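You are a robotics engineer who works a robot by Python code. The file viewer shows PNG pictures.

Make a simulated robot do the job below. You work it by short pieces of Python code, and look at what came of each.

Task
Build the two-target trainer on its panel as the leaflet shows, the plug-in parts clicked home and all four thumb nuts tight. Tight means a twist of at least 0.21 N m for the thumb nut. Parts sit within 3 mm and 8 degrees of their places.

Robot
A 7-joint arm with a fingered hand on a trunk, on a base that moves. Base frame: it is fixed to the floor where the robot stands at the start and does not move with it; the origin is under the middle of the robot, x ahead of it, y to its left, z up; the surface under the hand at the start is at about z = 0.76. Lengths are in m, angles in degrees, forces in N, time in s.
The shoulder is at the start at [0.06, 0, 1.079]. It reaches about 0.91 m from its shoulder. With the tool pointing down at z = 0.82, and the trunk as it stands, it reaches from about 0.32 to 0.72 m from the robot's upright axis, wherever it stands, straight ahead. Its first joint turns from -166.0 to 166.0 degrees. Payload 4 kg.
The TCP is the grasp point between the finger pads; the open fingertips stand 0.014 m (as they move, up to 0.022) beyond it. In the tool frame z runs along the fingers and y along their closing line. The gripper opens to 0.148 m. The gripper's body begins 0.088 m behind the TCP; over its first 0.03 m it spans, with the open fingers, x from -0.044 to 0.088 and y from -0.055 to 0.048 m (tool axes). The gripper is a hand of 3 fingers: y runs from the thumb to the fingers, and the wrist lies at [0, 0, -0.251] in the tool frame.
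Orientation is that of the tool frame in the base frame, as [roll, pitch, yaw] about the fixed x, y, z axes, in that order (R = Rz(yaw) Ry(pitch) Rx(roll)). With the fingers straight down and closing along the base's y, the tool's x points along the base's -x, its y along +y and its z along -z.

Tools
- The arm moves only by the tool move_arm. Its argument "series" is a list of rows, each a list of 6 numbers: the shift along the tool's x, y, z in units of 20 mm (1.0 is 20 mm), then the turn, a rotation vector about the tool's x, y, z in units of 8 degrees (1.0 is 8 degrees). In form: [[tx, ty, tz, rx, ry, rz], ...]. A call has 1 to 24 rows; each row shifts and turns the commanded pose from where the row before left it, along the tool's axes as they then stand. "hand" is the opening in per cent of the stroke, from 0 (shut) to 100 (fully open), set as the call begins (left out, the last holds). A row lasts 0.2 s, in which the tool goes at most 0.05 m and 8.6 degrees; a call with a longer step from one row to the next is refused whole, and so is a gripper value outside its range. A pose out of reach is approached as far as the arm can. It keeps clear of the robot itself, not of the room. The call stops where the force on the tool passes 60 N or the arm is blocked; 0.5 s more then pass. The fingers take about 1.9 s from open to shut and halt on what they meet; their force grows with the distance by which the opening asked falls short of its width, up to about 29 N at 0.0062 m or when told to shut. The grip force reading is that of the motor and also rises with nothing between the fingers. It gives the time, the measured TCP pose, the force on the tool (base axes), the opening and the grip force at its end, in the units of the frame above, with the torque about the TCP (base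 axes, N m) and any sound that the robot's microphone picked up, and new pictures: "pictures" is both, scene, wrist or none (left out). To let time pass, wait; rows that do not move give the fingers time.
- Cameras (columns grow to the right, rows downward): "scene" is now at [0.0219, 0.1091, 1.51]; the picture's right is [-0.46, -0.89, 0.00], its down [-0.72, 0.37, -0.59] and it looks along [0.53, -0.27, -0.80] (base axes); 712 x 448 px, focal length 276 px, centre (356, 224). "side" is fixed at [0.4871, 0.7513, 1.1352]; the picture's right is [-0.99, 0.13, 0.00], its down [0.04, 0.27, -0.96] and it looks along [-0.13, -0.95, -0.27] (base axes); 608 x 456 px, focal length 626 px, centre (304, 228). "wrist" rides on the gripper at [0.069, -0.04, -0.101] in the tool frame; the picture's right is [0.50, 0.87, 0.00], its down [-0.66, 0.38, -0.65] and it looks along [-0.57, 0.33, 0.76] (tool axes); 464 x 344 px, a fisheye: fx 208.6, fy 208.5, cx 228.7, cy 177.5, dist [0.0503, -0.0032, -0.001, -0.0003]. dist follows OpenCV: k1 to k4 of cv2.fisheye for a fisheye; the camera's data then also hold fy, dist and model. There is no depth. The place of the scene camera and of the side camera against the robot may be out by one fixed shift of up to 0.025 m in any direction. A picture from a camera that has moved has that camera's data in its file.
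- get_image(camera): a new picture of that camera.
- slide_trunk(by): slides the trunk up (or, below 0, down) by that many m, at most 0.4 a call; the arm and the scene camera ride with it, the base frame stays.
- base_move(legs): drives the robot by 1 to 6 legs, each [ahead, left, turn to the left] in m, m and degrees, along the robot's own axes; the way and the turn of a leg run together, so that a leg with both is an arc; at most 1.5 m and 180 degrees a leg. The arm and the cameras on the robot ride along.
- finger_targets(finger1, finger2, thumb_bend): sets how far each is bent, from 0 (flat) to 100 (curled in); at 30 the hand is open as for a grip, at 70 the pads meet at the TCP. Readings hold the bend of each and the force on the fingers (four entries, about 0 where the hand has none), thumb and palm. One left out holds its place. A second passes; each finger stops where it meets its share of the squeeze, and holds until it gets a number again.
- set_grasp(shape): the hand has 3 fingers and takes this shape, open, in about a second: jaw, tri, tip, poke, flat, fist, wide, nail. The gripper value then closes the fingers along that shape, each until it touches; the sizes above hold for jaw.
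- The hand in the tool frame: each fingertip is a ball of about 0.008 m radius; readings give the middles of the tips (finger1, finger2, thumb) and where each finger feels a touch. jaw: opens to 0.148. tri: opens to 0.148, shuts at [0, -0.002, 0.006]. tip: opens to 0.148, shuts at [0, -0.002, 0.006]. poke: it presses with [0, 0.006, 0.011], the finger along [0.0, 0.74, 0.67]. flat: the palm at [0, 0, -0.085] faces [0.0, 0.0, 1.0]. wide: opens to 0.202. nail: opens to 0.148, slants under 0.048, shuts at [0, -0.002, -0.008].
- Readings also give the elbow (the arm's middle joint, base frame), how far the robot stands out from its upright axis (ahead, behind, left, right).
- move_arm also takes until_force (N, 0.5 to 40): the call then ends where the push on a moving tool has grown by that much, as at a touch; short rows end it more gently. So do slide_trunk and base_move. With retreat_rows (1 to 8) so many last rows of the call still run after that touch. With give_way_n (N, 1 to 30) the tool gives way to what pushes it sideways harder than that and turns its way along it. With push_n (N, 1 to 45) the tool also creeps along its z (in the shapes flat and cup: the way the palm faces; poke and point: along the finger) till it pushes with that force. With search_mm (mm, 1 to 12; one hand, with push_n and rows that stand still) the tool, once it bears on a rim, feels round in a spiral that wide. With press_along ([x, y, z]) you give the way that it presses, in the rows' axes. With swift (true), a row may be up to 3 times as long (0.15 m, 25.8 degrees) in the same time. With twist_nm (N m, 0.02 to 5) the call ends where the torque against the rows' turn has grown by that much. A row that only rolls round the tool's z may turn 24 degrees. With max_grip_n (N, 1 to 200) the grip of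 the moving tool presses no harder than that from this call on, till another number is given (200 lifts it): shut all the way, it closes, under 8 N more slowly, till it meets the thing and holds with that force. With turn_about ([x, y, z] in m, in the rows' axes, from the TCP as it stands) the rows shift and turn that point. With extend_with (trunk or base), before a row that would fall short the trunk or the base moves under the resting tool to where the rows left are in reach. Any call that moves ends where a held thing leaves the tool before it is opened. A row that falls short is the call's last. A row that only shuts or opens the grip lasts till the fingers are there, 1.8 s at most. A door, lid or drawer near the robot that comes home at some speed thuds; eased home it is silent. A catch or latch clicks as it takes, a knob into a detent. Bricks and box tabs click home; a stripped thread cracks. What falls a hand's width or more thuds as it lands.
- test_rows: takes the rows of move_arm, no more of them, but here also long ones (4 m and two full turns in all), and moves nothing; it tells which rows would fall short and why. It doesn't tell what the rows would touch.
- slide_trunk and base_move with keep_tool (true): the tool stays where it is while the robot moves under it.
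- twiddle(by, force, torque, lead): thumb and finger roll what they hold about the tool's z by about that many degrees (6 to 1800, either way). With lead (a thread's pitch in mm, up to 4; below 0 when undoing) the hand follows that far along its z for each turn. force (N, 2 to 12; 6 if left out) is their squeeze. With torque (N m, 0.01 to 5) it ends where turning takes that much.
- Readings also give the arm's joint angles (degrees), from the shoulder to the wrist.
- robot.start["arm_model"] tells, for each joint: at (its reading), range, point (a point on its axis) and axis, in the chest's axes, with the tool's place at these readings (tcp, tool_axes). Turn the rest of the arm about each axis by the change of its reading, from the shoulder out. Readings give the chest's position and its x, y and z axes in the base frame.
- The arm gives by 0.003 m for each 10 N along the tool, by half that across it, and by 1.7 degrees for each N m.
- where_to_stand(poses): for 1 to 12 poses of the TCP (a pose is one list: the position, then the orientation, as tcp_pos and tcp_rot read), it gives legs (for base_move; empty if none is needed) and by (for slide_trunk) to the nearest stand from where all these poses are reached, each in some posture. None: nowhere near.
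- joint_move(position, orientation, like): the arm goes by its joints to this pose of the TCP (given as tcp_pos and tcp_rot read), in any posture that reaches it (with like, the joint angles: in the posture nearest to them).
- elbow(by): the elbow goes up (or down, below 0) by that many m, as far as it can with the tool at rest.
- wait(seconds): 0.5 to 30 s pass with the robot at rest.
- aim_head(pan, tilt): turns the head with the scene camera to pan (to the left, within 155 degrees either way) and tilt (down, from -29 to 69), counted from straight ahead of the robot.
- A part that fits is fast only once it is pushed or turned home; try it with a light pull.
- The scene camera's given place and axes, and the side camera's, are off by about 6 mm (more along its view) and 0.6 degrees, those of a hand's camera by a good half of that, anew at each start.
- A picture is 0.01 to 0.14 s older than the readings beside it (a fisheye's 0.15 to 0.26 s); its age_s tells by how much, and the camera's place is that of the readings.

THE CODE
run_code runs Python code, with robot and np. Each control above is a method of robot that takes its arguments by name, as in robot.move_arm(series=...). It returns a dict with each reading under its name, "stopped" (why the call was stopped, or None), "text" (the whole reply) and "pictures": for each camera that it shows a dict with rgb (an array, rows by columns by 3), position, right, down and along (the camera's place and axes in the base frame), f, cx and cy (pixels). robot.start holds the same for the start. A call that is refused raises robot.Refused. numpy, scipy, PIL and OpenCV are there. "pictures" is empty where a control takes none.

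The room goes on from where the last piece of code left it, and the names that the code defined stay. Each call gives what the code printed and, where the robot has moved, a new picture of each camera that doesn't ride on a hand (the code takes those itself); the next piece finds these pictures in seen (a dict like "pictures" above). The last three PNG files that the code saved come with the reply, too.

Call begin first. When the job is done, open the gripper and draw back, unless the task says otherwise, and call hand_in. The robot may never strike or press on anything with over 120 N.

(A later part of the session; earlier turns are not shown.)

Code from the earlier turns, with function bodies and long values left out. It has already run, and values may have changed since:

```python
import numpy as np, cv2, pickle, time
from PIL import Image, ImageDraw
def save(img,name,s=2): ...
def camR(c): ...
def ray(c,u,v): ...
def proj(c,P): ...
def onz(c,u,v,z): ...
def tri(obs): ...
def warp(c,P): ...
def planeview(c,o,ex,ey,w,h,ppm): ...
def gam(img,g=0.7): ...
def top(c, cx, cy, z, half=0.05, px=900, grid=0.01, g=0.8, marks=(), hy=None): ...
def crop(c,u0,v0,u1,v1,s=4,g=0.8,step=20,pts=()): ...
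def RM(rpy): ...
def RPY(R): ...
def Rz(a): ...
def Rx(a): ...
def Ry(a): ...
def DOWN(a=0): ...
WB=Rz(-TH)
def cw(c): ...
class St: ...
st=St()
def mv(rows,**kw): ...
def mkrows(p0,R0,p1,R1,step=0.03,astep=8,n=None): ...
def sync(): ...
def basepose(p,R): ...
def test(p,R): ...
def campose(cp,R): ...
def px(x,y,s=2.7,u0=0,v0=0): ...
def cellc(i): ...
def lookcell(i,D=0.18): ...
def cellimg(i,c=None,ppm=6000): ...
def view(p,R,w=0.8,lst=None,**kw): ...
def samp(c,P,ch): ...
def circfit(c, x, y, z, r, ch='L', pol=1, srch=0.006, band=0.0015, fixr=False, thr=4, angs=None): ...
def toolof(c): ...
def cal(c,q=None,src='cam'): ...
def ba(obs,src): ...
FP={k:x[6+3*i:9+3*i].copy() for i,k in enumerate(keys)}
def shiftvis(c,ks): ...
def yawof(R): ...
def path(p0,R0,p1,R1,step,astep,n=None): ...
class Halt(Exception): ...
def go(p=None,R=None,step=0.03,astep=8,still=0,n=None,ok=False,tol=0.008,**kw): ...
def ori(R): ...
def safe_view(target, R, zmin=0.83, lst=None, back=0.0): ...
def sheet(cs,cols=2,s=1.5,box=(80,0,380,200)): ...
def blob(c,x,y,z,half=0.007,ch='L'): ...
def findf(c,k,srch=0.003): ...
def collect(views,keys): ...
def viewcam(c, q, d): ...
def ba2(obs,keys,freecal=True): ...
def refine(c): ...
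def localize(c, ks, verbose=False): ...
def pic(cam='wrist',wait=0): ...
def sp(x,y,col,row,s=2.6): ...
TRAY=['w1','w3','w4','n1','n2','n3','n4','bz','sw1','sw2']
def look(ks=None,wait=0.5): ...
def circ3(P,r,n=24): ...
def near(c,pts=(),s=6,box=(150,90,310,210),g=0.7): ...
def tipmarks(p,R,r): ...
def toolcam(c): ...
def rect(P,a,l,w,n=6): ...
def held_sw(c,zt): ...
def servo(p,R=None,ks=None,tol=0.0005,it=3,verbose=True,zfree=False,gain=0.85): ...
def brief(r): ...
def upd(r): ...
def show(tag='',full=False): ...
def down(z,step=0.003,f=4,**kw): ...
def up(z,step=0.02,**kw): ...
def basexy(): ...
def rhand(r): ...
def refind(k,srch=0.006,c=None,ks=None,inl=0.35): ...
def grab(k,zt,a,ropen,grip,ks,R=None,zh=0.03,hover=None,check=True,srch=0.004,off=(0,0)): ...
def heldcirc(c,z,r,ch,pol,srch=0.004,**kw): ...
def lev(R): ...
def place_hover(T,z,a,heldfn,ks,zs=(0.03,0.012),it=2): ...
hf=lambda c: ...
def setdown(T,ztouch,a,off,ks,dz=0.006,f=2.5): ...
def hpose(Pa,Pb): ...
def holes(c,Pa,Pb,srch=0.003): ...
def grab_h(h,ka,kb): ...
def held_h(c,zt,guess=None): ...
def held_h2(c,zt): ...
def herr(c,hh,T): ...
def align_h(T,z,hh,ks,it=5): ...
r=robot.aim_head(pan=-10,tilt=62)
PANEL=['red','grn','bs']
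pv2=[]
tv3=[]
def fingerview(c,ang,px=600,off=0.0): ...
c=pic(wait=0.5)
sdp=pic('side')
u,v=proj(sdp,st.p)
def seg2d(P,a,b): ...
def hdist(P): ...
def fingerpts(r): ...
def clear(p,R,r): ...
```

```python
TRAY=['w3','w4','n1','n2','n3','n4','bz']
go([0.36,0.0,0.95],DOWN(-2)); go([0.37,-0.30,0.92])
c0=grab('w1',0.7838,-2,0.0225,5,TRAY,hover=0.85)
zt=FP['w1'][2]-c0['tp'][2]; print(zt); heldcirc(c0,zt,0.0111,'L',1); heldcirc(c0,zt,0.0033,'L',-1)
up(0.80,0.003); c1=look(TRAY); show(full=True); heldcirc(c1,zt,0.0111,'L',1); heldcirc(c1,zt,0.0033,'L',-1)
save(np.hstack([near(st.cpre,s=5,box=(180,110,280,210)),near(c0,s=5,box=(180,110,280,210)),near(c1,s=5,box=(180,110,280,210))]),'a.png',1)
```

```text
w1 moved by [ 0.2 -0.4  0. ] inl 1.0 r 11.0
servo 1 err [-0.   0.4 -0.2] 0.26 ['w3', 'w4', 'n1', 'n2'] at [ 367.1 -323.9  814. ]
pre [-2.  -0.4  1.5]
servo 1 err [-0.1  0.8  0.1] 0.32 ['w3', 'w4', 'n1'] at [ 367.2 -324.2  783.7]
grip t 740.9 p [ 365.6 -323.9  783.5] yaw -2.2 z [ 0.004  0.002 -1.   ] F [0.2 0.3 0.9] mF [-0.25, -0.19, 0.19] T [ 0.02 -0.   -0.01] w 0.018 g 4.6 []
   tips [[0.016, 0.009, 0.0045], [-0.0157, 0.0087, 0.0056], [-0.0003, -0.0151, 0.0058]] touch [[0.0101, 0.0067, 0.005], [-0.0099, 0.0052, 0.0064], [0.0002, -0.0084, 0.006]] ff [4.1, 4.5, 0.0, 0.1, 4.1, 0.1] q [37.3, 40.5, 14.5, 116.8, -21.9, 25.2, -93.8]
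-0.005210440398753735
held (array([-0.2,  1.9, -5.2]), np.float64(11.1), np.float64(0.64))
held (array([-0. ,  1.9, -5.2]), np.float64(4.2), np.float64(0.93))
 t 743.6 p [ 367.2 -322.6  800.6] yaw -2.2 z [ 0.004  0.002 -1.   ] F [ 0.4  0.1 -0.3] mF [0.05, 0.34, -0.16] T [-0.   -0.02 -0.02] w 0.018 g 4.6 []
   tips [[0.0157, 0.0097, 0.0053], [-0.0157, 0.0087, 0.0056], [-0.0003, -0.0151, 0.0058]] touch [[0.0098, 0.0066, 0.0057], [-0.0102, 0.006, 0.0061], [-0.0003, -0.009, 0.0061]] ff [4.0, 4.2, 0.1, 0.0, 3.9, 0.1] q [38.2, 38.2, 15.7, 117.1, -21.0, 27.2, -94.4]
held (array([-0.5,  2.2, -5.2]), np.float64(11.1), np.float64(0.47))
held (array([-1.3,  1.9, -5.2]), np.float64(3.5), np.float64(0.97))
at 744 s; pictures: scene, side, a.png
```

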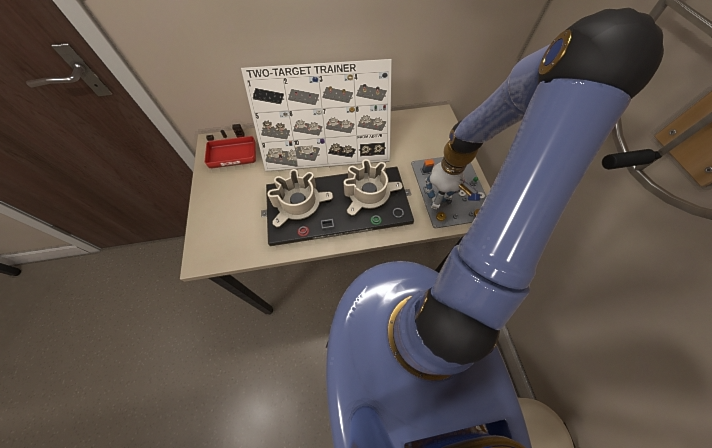

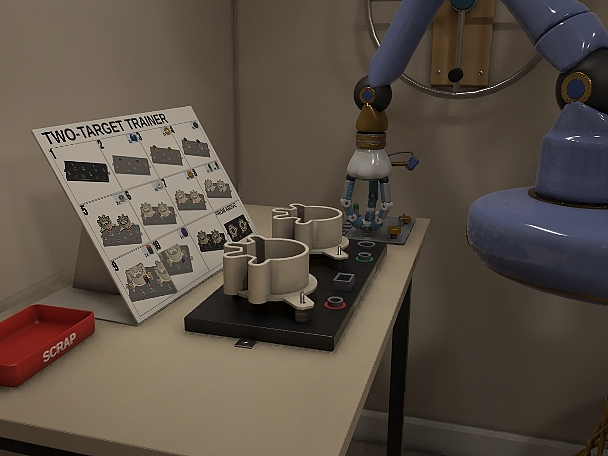

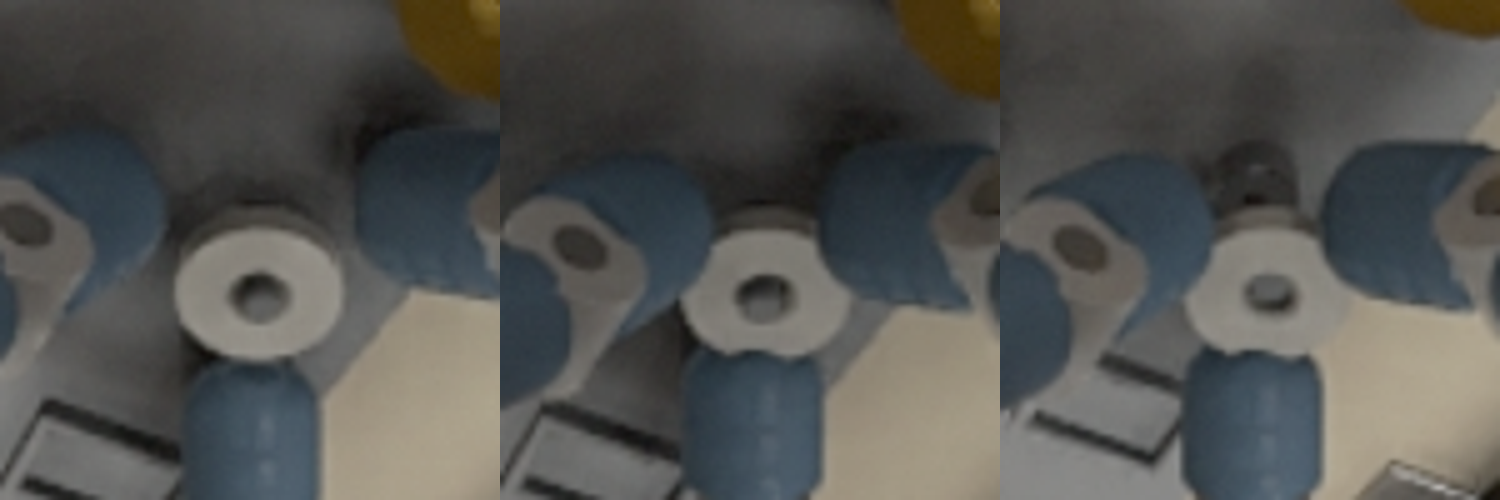

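```python
YAW={'A':-2,'B':-20,'C':-2,'D':-14}
def heldw(c): return heldcirc(c,zt,0.0111,'L',1,srch=0.003)
def tostud(k,off,zbot,heldfn=None,gap=0.003):
    # zbot: bottom of the held part relative to the TCP
    a=YAW[k]; R=DOWN(a); S=FP['s'+k]
    t=S-Rz(a)@np.array([off[0],off[1],0]); t[2]=0.90
    go([st.cp[0],st.cp[1],0.90],step=0.02); go(t,R); t[2]=0.875; go(t,step=0.012); c=look(PANEL)
    if heldfn:
        o=heldfn(c)
        if o is not None and np.linalg.norm(o[:2]-np.array(off[:2]))<0.0015: off=o
    t=S-Rz(a)@np.array([off[0],off[1],0]); t[2]=0.875; servo(t,R,PANEL,it=1)
    t[2]=0.8195-zbot+gap; r=down(t[2]+0.008,0.004,f=3)
    if r['stopped']: raise Halt('touch on the way down')
    servo(t+[0,0,0.008],R,PANEL,it=1); r=down(t[2],0.002,f=3)
    if r['stopped']: raise Halt('touch on the way down')
    c=servo(t,R,PANEL,it=4,tol=0.00035); return c,t
c,t=tostud('A',(-0.0005,0.0022),-0.0095,heldw)
heldw(c); a=near(c,s=7,box=(180,100,280,200),pts=[[*FP['sA'][:2],0.8195],[*FP['sA'][:2],0.807]])
r=down(0.8235,0.0008,f=2.5); c=look(PANEL); print(c['tp']-t); heldw(c); show(full=True)
save(np.hstack([a,near(c,s=7,box=(180,100,280,200),pts=[[*FP['sA'][:2],0.8195],[*FP['sA'][:2],0.807]])]),'a.png',1)
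```

```text
held (array([ 0.5,  3.2, -5.2]), np.float64(11.4), np.float64(0.32))
servo 1 err [-0.5 -0.6  1.7] 0.19 ['red'] at [366.3 147.3 873.3]
servo 1 err [ 0.2  0.  -0.7] 0.22 ['red'] at [365.7 146.6 840.7]
servo 1 err [ 0.  -0.2  0.5] 0.2 ['red'] at [365.8 146.9 831.5]
held (array([-0.1,  2.5, -5.2]), np.float64(11.3), np.float64(0.67))
[ 0.0003  0.0009 -0.0071]
held (array([ 0.6,  2.8, -5.2]), np.float64(11.0), np.float64(0.65))
 t 761.6 p [367.3 147.1 825.1] yaw -2.1 z [-0.002  0.002 -1.   ] F [0.2 0.2 0.7] mF [0.1, -0.18, -0.5] T [ 0.    0.02 -0.01] w 0.0194 g 5.1 []
   tips [[0.0148, 0.0104, 0.0054], [-0.0159, 0.0087, 0.0061], [0.0, -0.0143, 0.0051]] touch [[0.009, 0.0074, 0.005], [-0.0105, 0.0073, 0.0044], [-0.0003, -0.0084, 0.005]] ff [4.1, 3.9, 0.0, 0.0, 3.2, 0.0] q [-21.7, 43.6, 22.9, 100.9, -24.2, 40.5, -29.9]
at 762 s; pictures: scene, side, a.png
```

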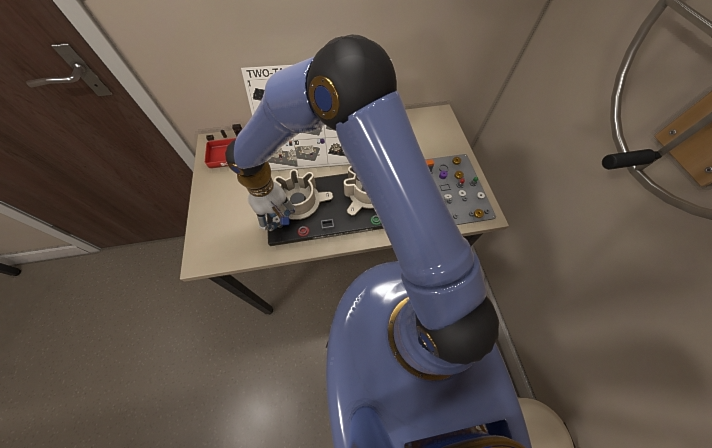

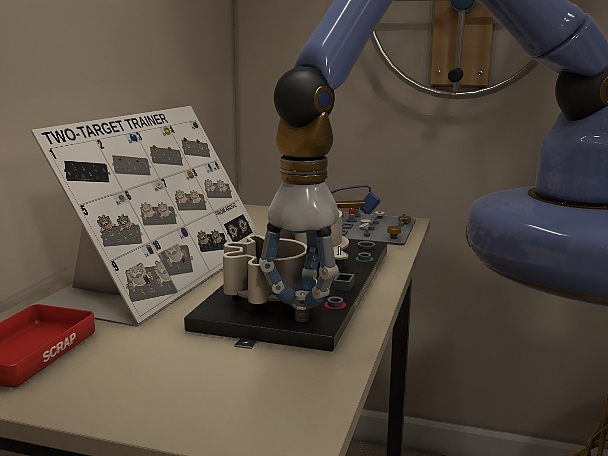

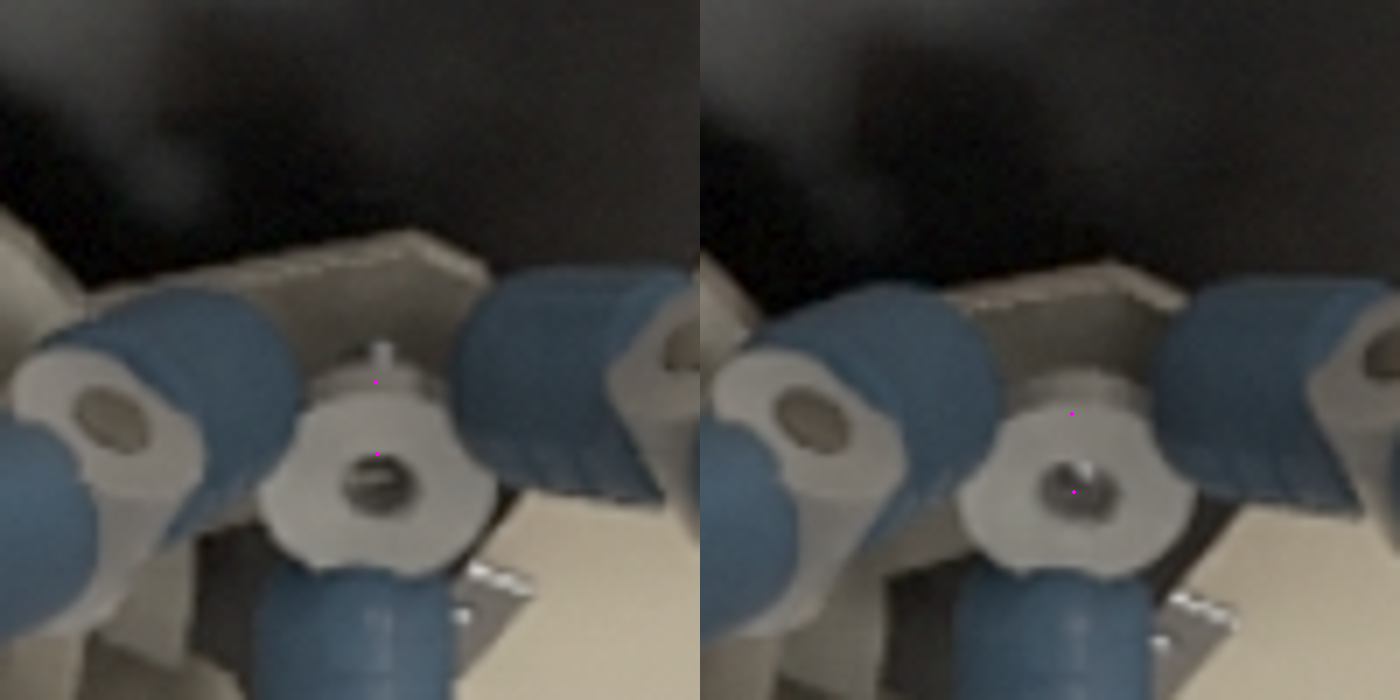

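```python
st.cp=c['tp'].copy(); r=down(0.8222,0.0008,f=2.5); c=look(PANEL); a=near(c,s=7,box=(180,100,280,200),pts=[[*FP['sA'][:2],0.8195]]); show()
mv([[0]*6]*2,hand=rhand(0.0205)); c=look(PANEL); b=near(c,s=7,box=(180,100,280,200))
up(0.88,0.008); c=look(PANEL); f=circfit(c,*FP['sA'][:2],0.811,0.0111,'L',1,srch=0.002,thr=2); print(f,FP['sA'])
save(np.hstack([a,b]),'a.png',1); save(near(c,s=8,box=(180,70,280,170)),'b.png',1)
```

```text
t 763.2 p [367.2 147.  822.9] yaw -2.1 z [-0.002  0.002 -1.   ] F [ 0.1  1.1 -0.5] mF [0.02, 0.05, 1.18] T [ 0.02 -0.02  0.  ] w 0.0194 g 4.9 []
{'P': array([0.3666, 0.1502, 0.811 ]), 'r': np.float64(0.01109294287299891), 'inl': np.float64(0.7361111111111112), 'uv': array([232.3821, 127.1628])} [0.3665 0.1498 0.8025]
at 768 s; pictures: scene, side, a.png, b.png
```

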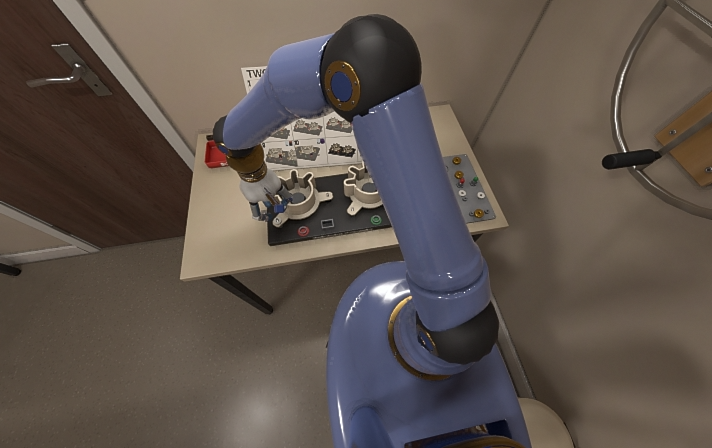

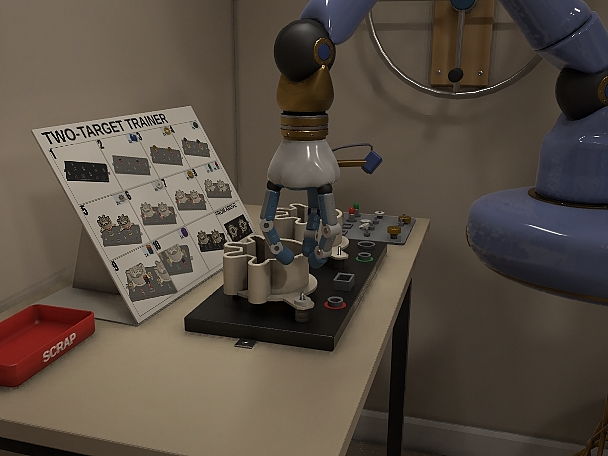

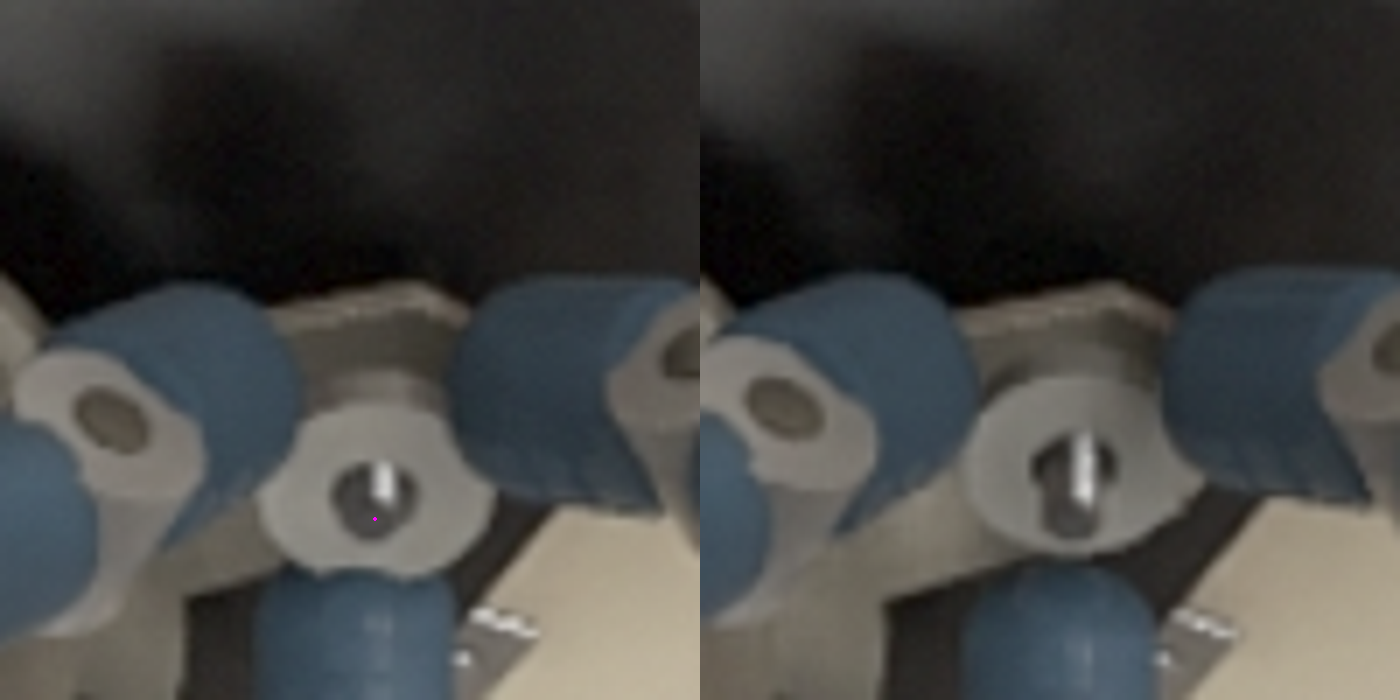

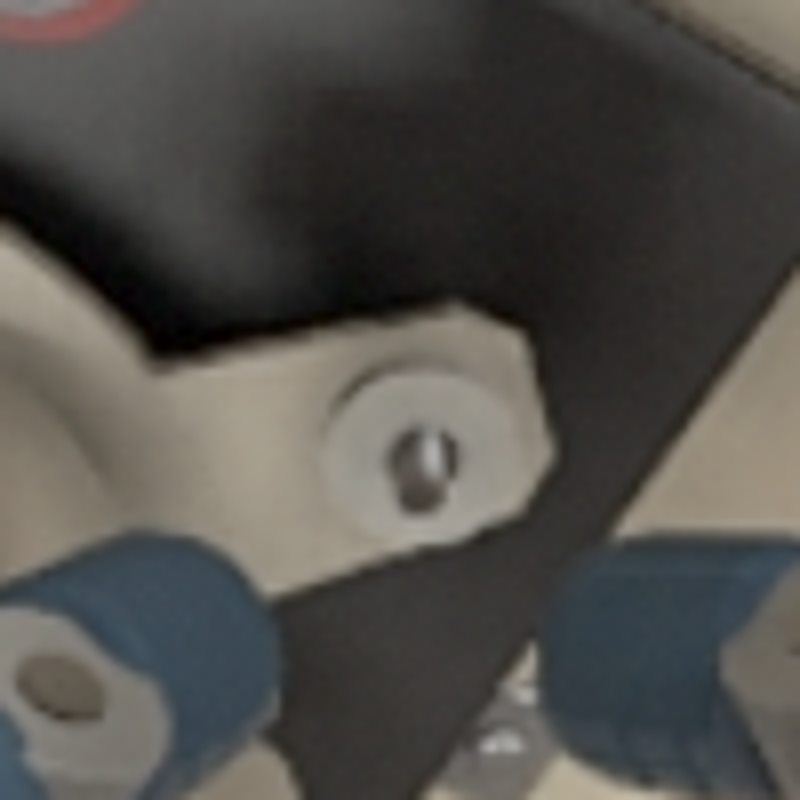

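```python
TRAY=['w3','n1','n2','n3','n4','bz']
up(0.90); go([0.36,-0.30,0.90],DOWN(-60))
c0=grab('w4',0.7838,-90,0.0225,5,TRAY,hover=0.86)
zt=FP['w4'][2]-c0['tp'][2]; print(zt); heldw(c0)
up(0.80,0.003); up(0.86); c1=look(TRAY); show(full=True); o=heldw(c1)
c,t=tostud('B',o,zt-0.0043,heldw)
heldw(c); show(full=True); print(clear(c['tp'],c['tR'],0.0175))
save(np.hstack([near(c1,s=7,box=(180,100,280,200)),near(c,s=7,box=(180,100,280,200),pts=[[*FP['sB'][:2],0.8195],[*FP['sB'][:2],0.807]])]),'a.png',1)
save(crop(c,0,0,464,344,2,step=0),'b.png',1)
```

```text
w4 moved by [-0.1  0.1  0. ] inl 0.93 r 11.0
servo 1 err [-0.3 -0.7  1.4] 0.19 ['w3', 'n2', 'n3', 'n4', 'bz'] at [ 366.4 -472.2  812.4]
pre [-0.3  0.7 -0.3]
grip t 781.0 p [ 366.5 -470.5  784.7] yaw -89.9 z [-0.005 -0.    -1.   ] F [-0.5  0.3  0.6] mF [0.05, -0.35, 0.38] T [ 0.   -0.01 -0.01] w 0.0187 g 3.0 []
   tips [[0.0147, 0.0089, 0.0057], [-0.0142, 0.0091, 0.0056], [-0.0002, -0.0172, 0.0058]] touch [[0.009, 0.0064, 0.0052], [-0.01, 0.0053, 0.0055], [-0.0007, -0.0112, 0.0062]] ff [2.7, 3.9, 0.1, 0.0, 3.5, 0.1] q [39.9, 47.5, -1.5, 97.8, 1.7, 34.8, -42.1]
-0.00480944434354269
held (array([-0. ,  0.5, -4.8]), np.float64(11.0), np.float64(0.67))
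 t 784.6 p [ 366.6 -471.1  860.6] yaw -89.9 z [-0.005 -0.    -1.   ] F [ 0.7 -0.4  0.6] mF [-0.23, 0.01, -0.1] T [ 0.04 -0.01  0.01] w 0.0187 g 3.1 []
   tips [[0.0153, 0.0073, 0.0053], [-0.0142, 0.0091, 0.0056], [-0.0002, -0.0172, 0.0058]] touch [[0.0091, 0.0069, 0.0045], [-0.0106, 0.0047, 0.0058], [-0.0008, -0.0107, 0.0067]] ff [2.8, 3.4, 0.1, 0.1, 3.4, 0.0] q [39.7, 38.4, -1.7, 98.0, 1.4, 43.8, -41.7]
held (array([-0.2,  0.5, -4.8]), np.float64(10.9), np.float64(0.68))
held (array([-0.1,  0.6, -4.8]), np.float64(10.9), np.float64(0.62))
servo 1 err [-0.5 -0.  -0.4] 0.36 ['red', 'bs'] at [428.5  -1.5 875.4]
servo 1 err [ 0.2 -0.3 -0.8] 0.37 ['red'] at [427.8  -1.3 840.4]
servo 4 err [0.6 0.3 0. ] 0.37 ['red'] at [427.4  -1.8 831.6]
held (array([-0.1,  0.7, -4.8]), np.float64(10.9), np.float64(0.57))
 t 801.3 p [427.6  -2.2 831.7] yaw -20.3 z [ 0.001  0.003 -1.   ] F [-1.  -0.7  0.9] mF [-0.37, -0.23, -0.16] T [-0.   -0.02 -0.01] w 0.0187 g 3.3 []
   tips [[0.0153, 0.0073, 0.0053], [-0.0142, 0.0091, 0.0056], [-0.0002, -0.0172, 0.0058]] touch [[0.01, 0.0057, 0.0053], [-0.0099, 0.0048, 0.0057], [-0.0002, -0.0095, 0.0055]] ff [2.9, 3.4, 0.0, 0.0, 3.3, 0.0] q [-6.0, 39.3, 16.8, 105.8, -17.3, 37.4, -36.3]
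0.004806136942413211
at 801 s; pictures: scene, side, a.png, b.png
```

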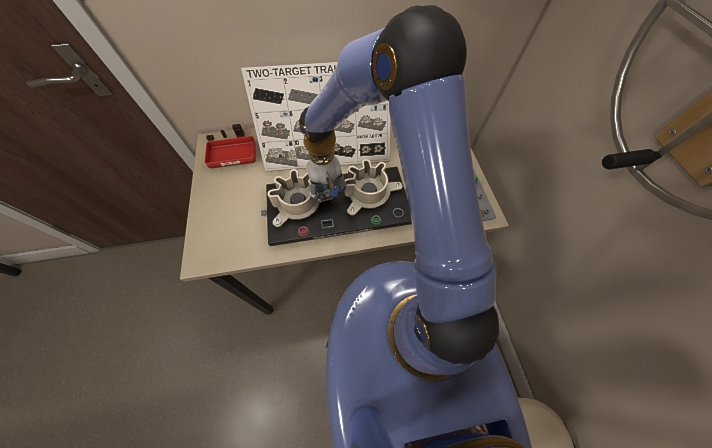

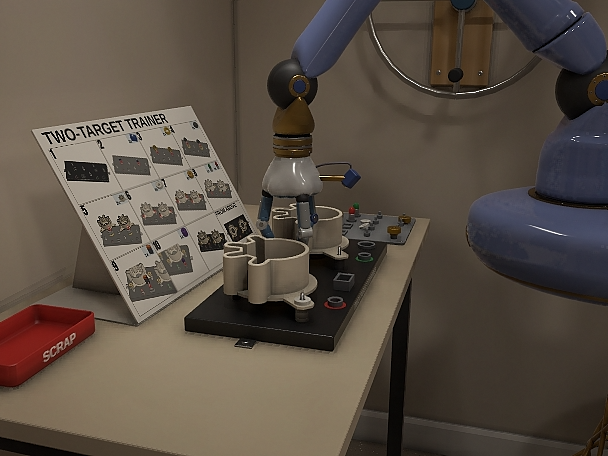

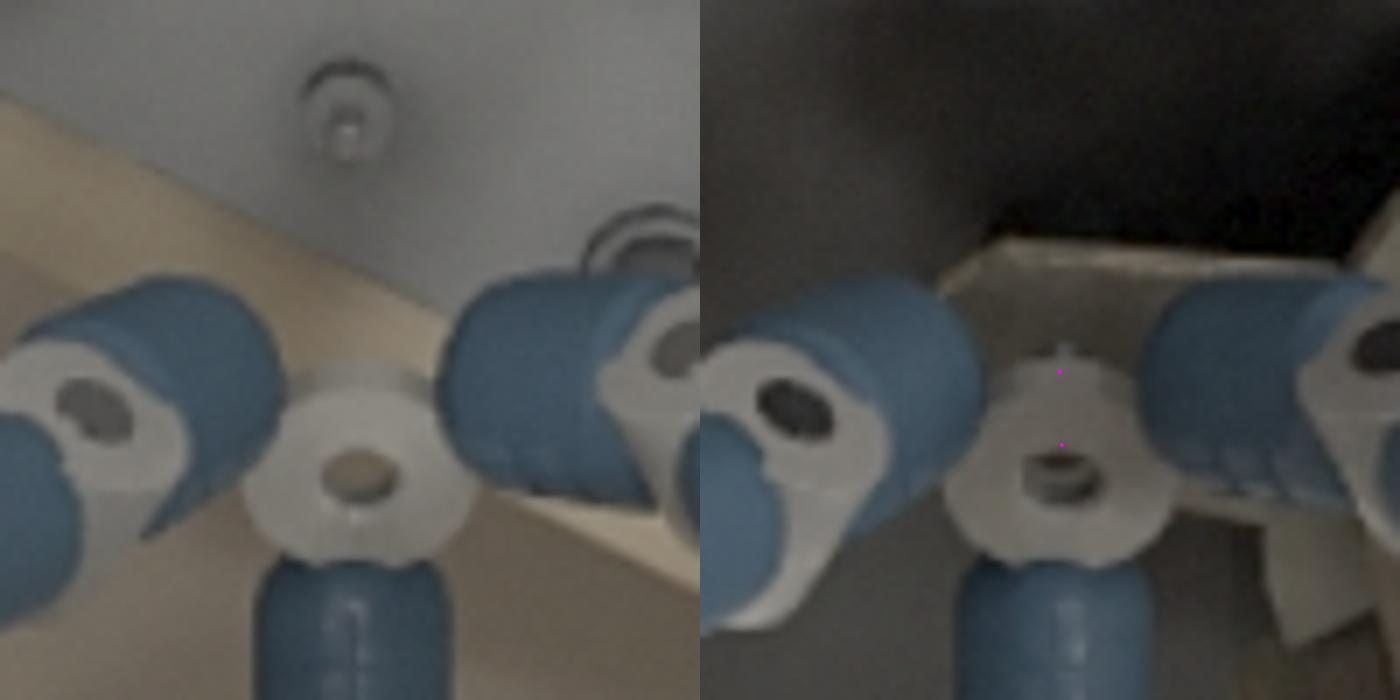

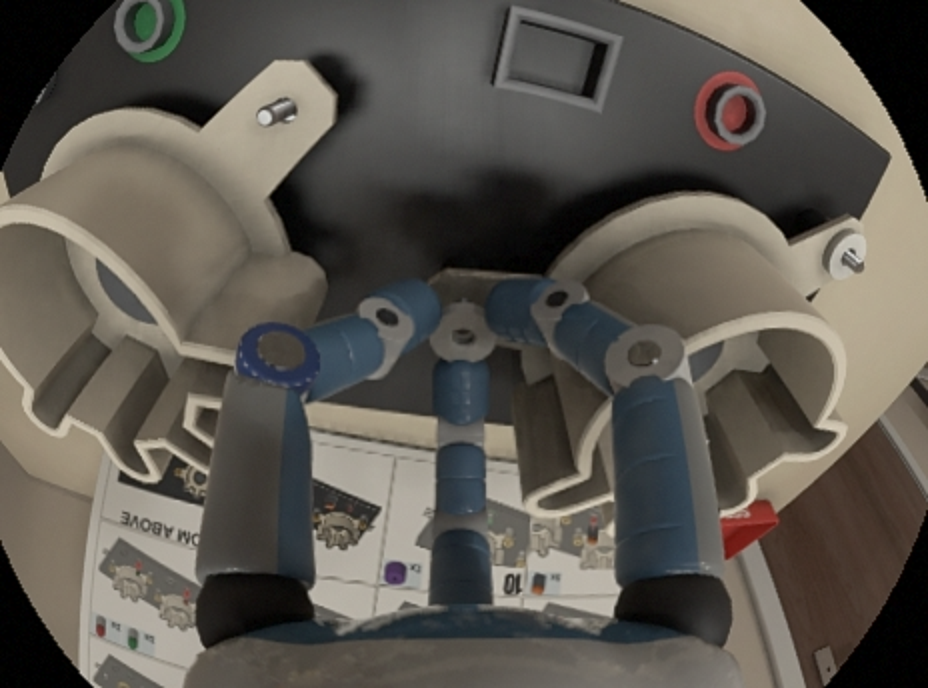

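```python
def lower_to(t,z,f=2.5,step=0.0008):
    r=go([t[0],t[1],z],step=step,until_force=f,ok=True)
    c=look(PANEL); print('lowered',np.round((c['tp']-[t[0],t[1],z])*1e3,1)); show(full=True); return c,r
c,r=lower_to(t,0.8228); heldw(c)
save(near(c,s=7,box=(180,100,280,200),pts=[[*FP['sB'][:2],0.8195]]),'a.png',1)
```

```text
lowered [-0.7 -0.5  0.3]
 t 804.6 p [428.   -2.1 823.7] yaw -20.3 z [ 0.001  0.003 -1.   ] F [ 0.1  0.5 -0.9] mF [0.33, 0.5, 0.24] T [-0.01 -0.03 -0.02] w 0.0181 g 3.3 []
   tips [[0.0156, 0.0078, 0.0044], [-0.0152, 0.0091, 0.0062], [0.0004, -0.0162, 0.0061]] touch [[0.0105, 0.0051, 0.005], [-0.0109, 0.0053, 0.0067], [0.0, -0.0104, 0.0063]] ff [3.1, 3.6, 0.0, 0.0, 2.8, 0.0] q [-6.2, 40.3, 16.4, 105.9, -17.6, 36.3, -36.1]
held (array([-0.1,  0.6, -4.8]), np.float64(10.9), np.float64(0.6))
at 805 s; pictures: scene, side, a.png
```

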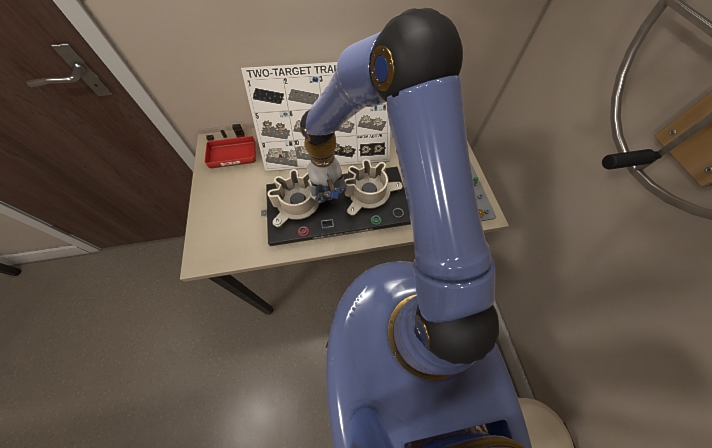

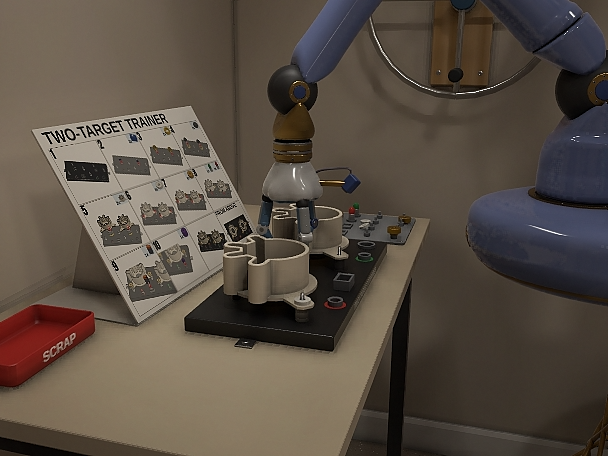

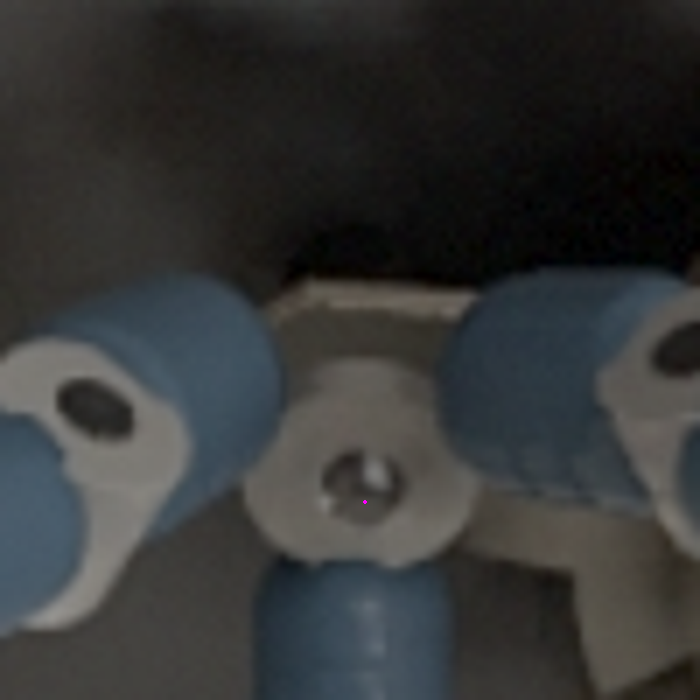

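```python
mv([[0]*6]*2,hand=rhand(0.0205)); r=go([st.cp[0],st.cp[1],0.88],step=0.006,until_force=4); c=look(PANEL); f=circfit(c,*FP['sB'][:2],0.811,0.0111,'L',1,srch=0.002,thr=2); print(f,FP['sB'])
a=near(c,s=7,box=(180,70,280,170))
up(0.90); TRAY=['n1','n2','n3','n4','bz']
go([0.39,-0.30,0.90],DOWN(-60),hand=60); go([0.39,-0.43,0.83],DOWN(-90)); c=look(TRAY); refind('w3',c=c)
save(np.hstack([a,top(c,0.385,-0.425,0.7706,0.07,700,0.01)]),'a.png',1)
for k,P in [('p2',(0.3665,-0.373,0.7745)),('p3',(0.3664,-0.423,0.7745)),('p4',(0.3662,-0.473,0.7745)),('p1',(0.3668,-0.323,0.7745))]: FP[k]=np.array(P)
```

```text
{'P': array([ 0.4286, -0.0003,  0.811 ]), 'r': np.float64(0.011078867992602279), 'inl': np.float64(0.9027777777777778), 'uv': array([231.0046, 127.0079])} [ 0.4281 -0.0009  0.8026]
w3 moved by [-0.   0.2  0. ] inl 1.0 r 11.0
Traceback (most recent call last):
  File "code72", line 6, in <module>
    save(np.hstack([a,top(c,0.385,-0.425,0.7706,0.07,700,0.01)]),'a.png',1)
         ~~~~~~~~~^^^^^^^^^^^^^^^^^^^^^^^^^^^^^^^^^^^^^^^^^^^^^^
ValueError: all the input array dimensions except for the concatenation axis must match exactly, but along dimension 0, the array at index 0 has size 700 and the array at index 1 has size 699
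at 814 s; pictures: scene, side
```

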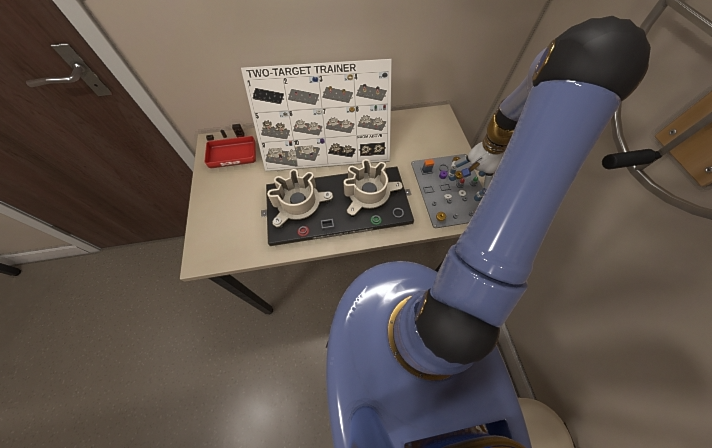

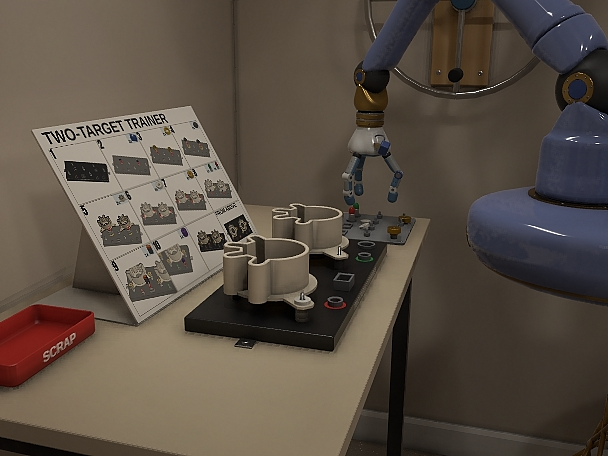

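```python
def hs(*ims):
    h=max(i.shape[0] for i in ims); return np.hstack([np.pad(i,((0,h-i.shape[0]),(0,0),(0,0))) for i in ims])
for k,P in [('p2',(0.3665,-0.373,0.7745)),('p3',(0.3664,-0.423,0.7745)),('p4',(0.3662,-0.473,0.7745)),('p1',(0.3668,-0.323,0.7745))]: FP[k]=np.array(P)
save(hs(a,top(c,0.385,-0.425,0.7706,0.07,800,0.01)),'a.png',1)
save(crop(c,100,0,360,220,4.5,step=0),'b.png',1)
print(WB@np.array(st.r['elbow']))
```

```text
[ 0.2012 -0.2972  1.3085]
at 814 s; pictures: a.png, b.png
```

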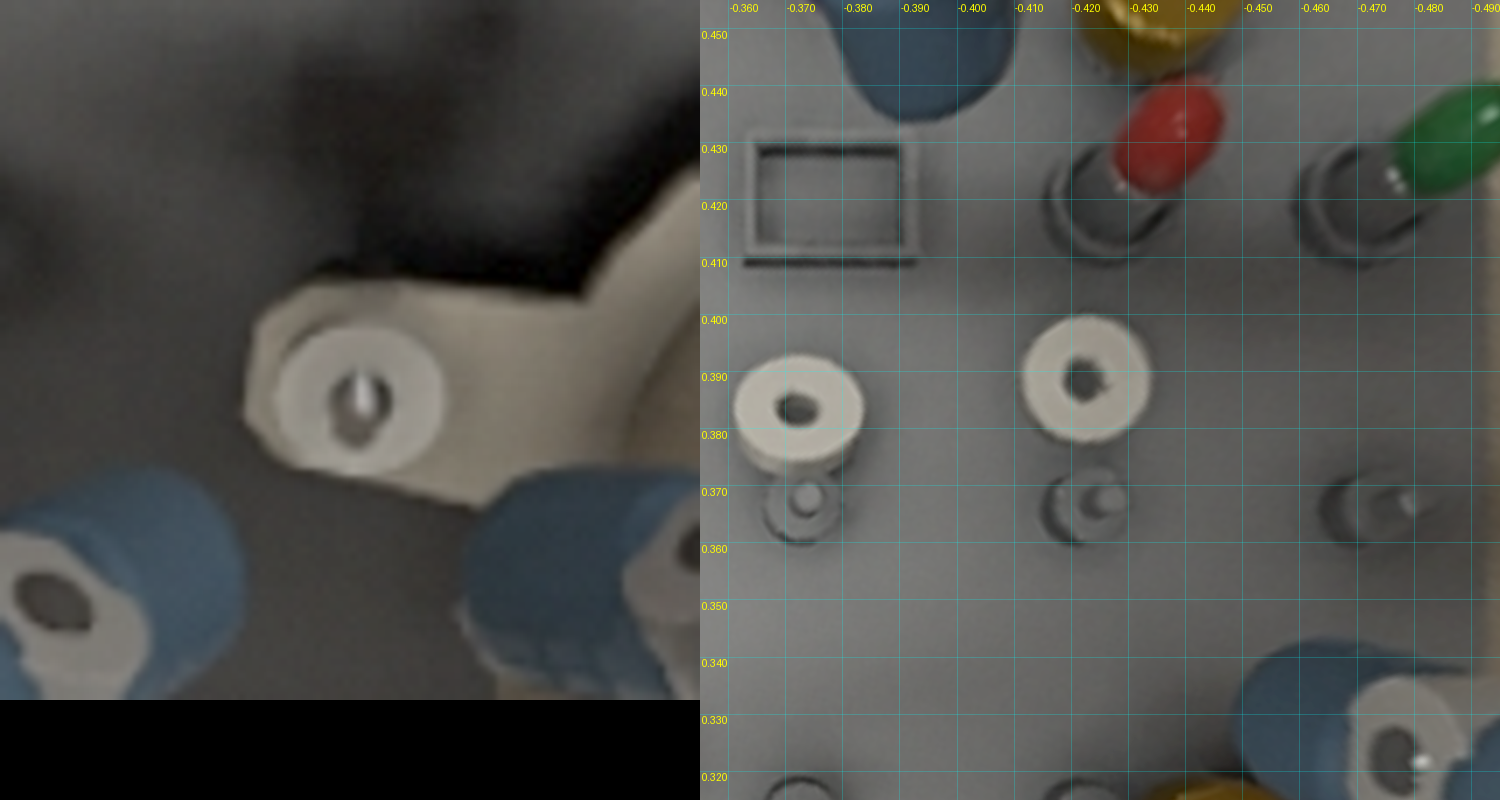

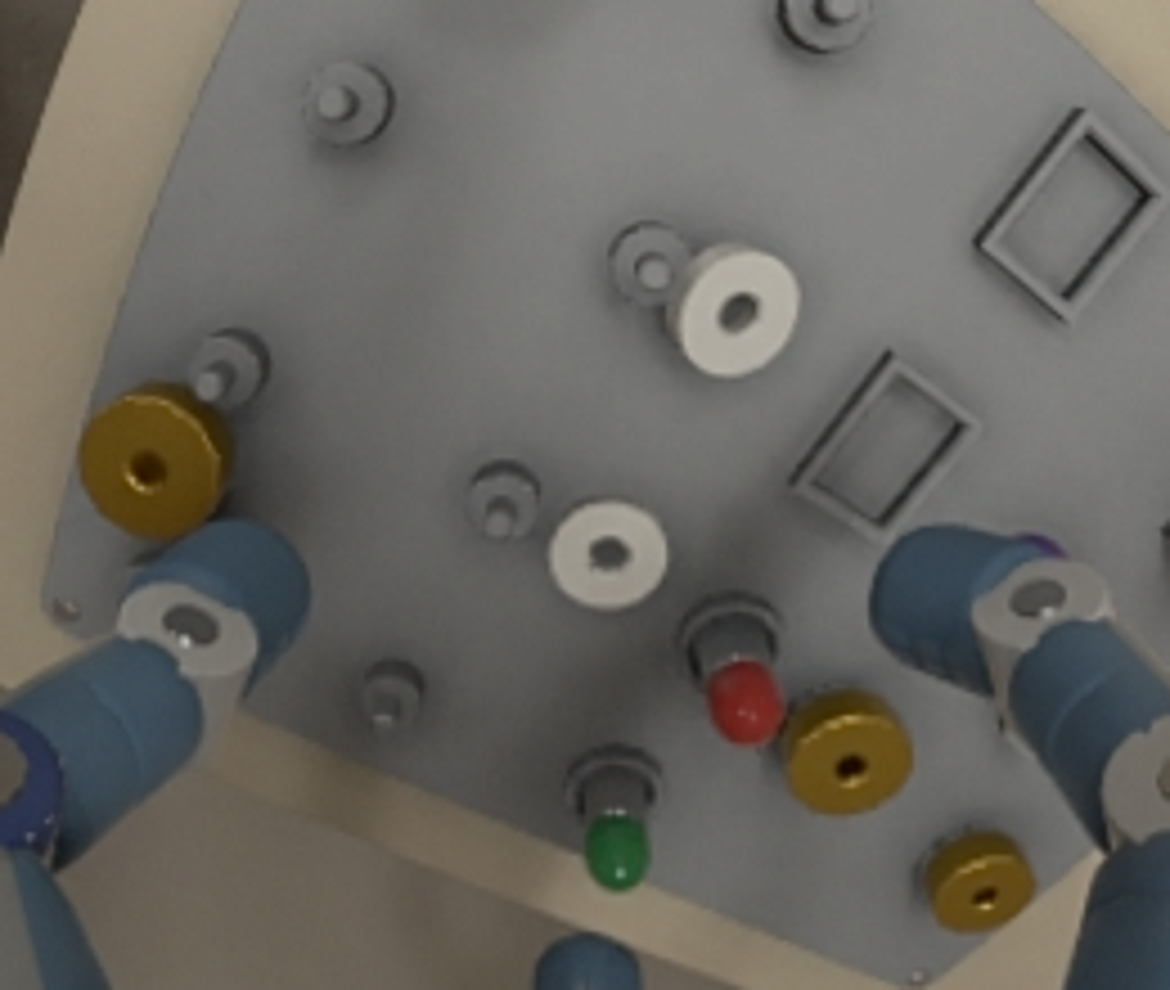

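```python
mv([[0]*6],hand=0,max_grip_n=6)
t=FP['w3'].copy(); t[2]=0.80; t[0]+=0.001
go(t,DOWN(-90),step=0.008); c=servo(t,DOWN(-90),TRAY,it=1)
r=down(0.783,0.001,f=2); c=look(TRAY); print(c['tp']); assert r['stopped'] and c['tp'][2]<0.788
st.cp=c['tp'].copy(); goal=np.array([0.393,-0.448,st.cp[2]])
r=go(goal,step=0.002,push_n=2.5,ok=True); show(full=True)
sync(); up(0.83,0.006); mv([[0]*6],hand=rhand(0.0215)); go(None,DOWN(-30)); c=look(TRAY)
FP['w3'][:2]=[0.392,-0.448]; refind('w3',0.012,c=c)
save(top(c,0.385,-0.435,0.7706,0.06,800,0.01,marks=tipmarks(FP['w3'],DOWN(-30),0.0215)),'a.png',1)
```

```text
servo 1 err [-0.1  0.1 -0.1] 0.44 ['n3', 'bz'] at [ 389.8 -422.7  800.1]
TOUCH t 824.6 p [ 389.5 -423.6  787. ] yaw -90.3 z [ 0. -0. -1.] F [0.4 0.6 1.5] mF None T [-0.01 -0.02  0.02] w 0.0 g 5.5 ["stopped in row 18: the force on the tool changed by as much as was asked; the commanded pose now lies on the row's line, as far along as the tool got"]
   tips [[0.0074, 0.004, 0.0058], [-0.0062, 0.0038, 0.0066], [0.0003, -0.005, 0.006]] touch None ff [0.1, 0.0, 0.0, 0.0, 0.0, 0.1] q [34.9, 45.8, 0.0, 100.8, 0.2, 33.3, -34.3]
[ 0.3889 -0.4243  0.7864]
 t 828.7 p [ 393.1 -446.5  786.4] yaw -90.3 z [ 0.     0.002 -1.   ] F [ 0.3 -0.4  2.4] mF None T [0.01 0.05 0.04] w 0.0 g 5.5 []
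   tips [[0.0063, 0.0047, 0.0058], [-0.0056, 0.0047, 0.0066], [0.0003, -0.005, 0.006]] touch None ff [0.0, 0.0, 0.0, 0.0, 0.0, 0.0] q [36.9, 47.7, 0.1, 96.7, 0.1, 35.6, -36.2]
w3 moved by [-0.2  6.5  0. ] inl 0.99 r 11.0
at 834 s; pictures: scene, side, a.png
```

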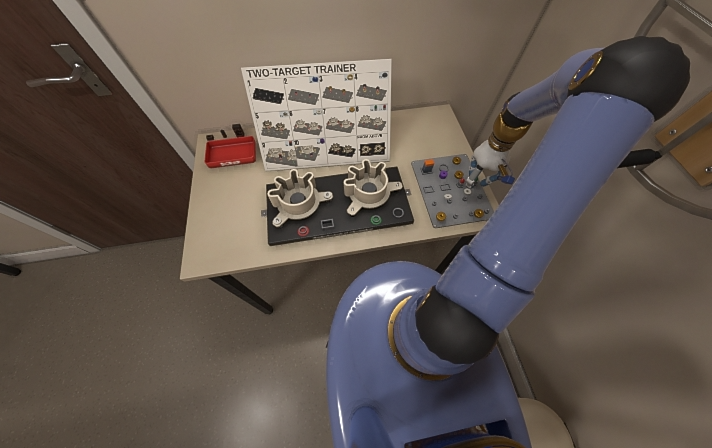

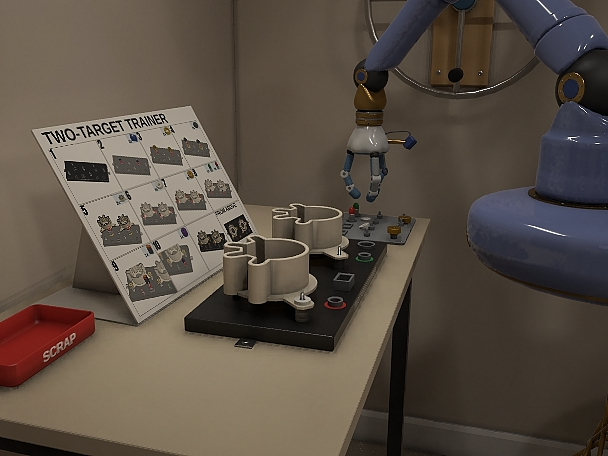

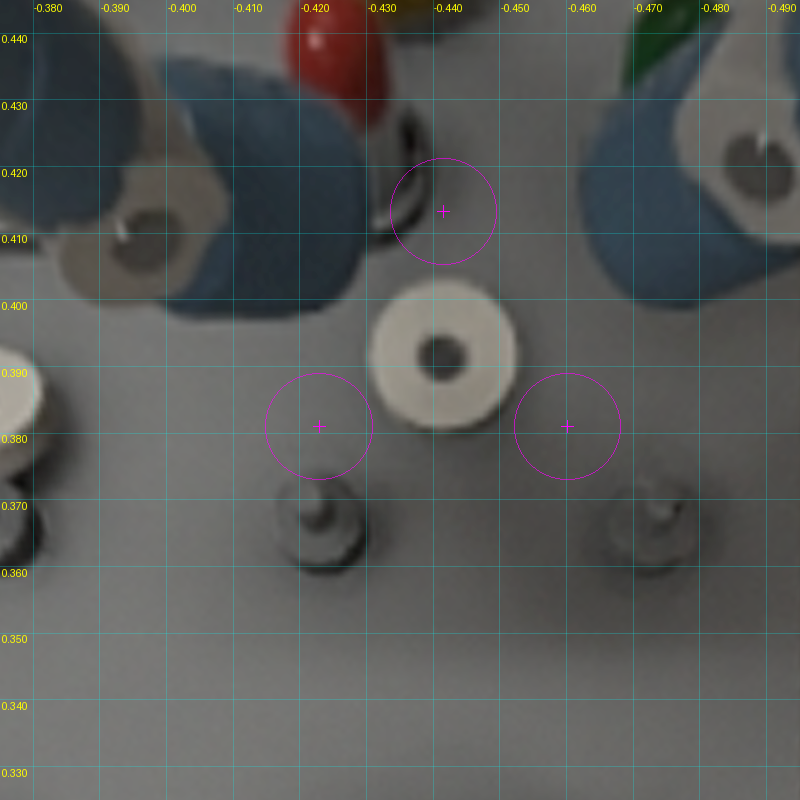

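```python
def drag(P,goal,a,ztop,push=2.5,ks=None):
    ks=ks or TRAY
    go([P[0],P[1],0.83],DOWN(a),hand=0,max_grip_n=6)
    t=np.array([P[0],P[1],ztop+0.022]); go(t,step=0.008); servo(t,DOWN(a),ks,it=1)
    r=down(ztop+0.011,0.001,f=2); c=look(ks); print(c['tp']); assert r['stopped'] and c['tp'][2]<ztop+0.0175
    st.cp=c['tp'].copy()
    for g in (goal if np.ndim(goal)==2 else [goal]):
        r=go([g[0],g[1],st.cp[2]],step=0.0015,push_n=push,still=2,ok=True); show()
    sync(); up(0.83,0.006)
P=FP['w3']; drag([0.391,P[1]],[0.3925,-0.4495],-90,0.7706)
mv([[0]*6],hand=rhand(0.022)); go([0.393,-0.448,0.83],DOWN(-30)); c=look(TRAY)
FP['w3'][:2]=[0.393,-0.448]; refind('w3',0.008,c=c)
save(top(c,0.385,-0.445,0.7706,0.06,800,0.01,marks=tipmarks(FP['w3'],DOWN(-30),0.022)),'a.png',1)
```

```text
servo 1 err [-0.1  0.6  0.8] 0.19 ['n3', 'bz'] at [ 391.1 -442.1  791.8]
TOUCH t 841.2 p [ 390.7 -441.9  786.4] yaw -90.0 z [ 0.002 -0.    -1.   ] F [0.1 0.9 1.3] mF None T [-0.    0.03  0.02] w 0.0 g 6.2 ["stopped in row 9: the force on the tool changed by as much as was asked; the commanded pose now lies on the row's line, as far along as the tool got"]
   tips [[0.0058, 0.0039, 0.0063], [-0.0057, 0.0039, 0.0067], [0.0003, -0.0057, 0.006]] touch None ff [0.1, 0.1, 0.0, 0.0, 0.0, 0.0] q [36.6, 47.2, 0.2, 97.8, -0.1, 35.0, -36.1]
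[ 0.3911 -0.443   0.7861]
 t 843.6 p [ 392.1 -449.9  786. ] yaw -90.0 z [ 0.002 -0.    -1.   ] F [-0.8  0.2  0.7] mF [0.12, 0.47, 2.71] T [0. 0. 0.] w 0.0 g 5.9 []
w3 moved by [0.7 0.2 0. ] inl 1.0 r 11.0
at 849 s; pictures: scene, side, a.png
```

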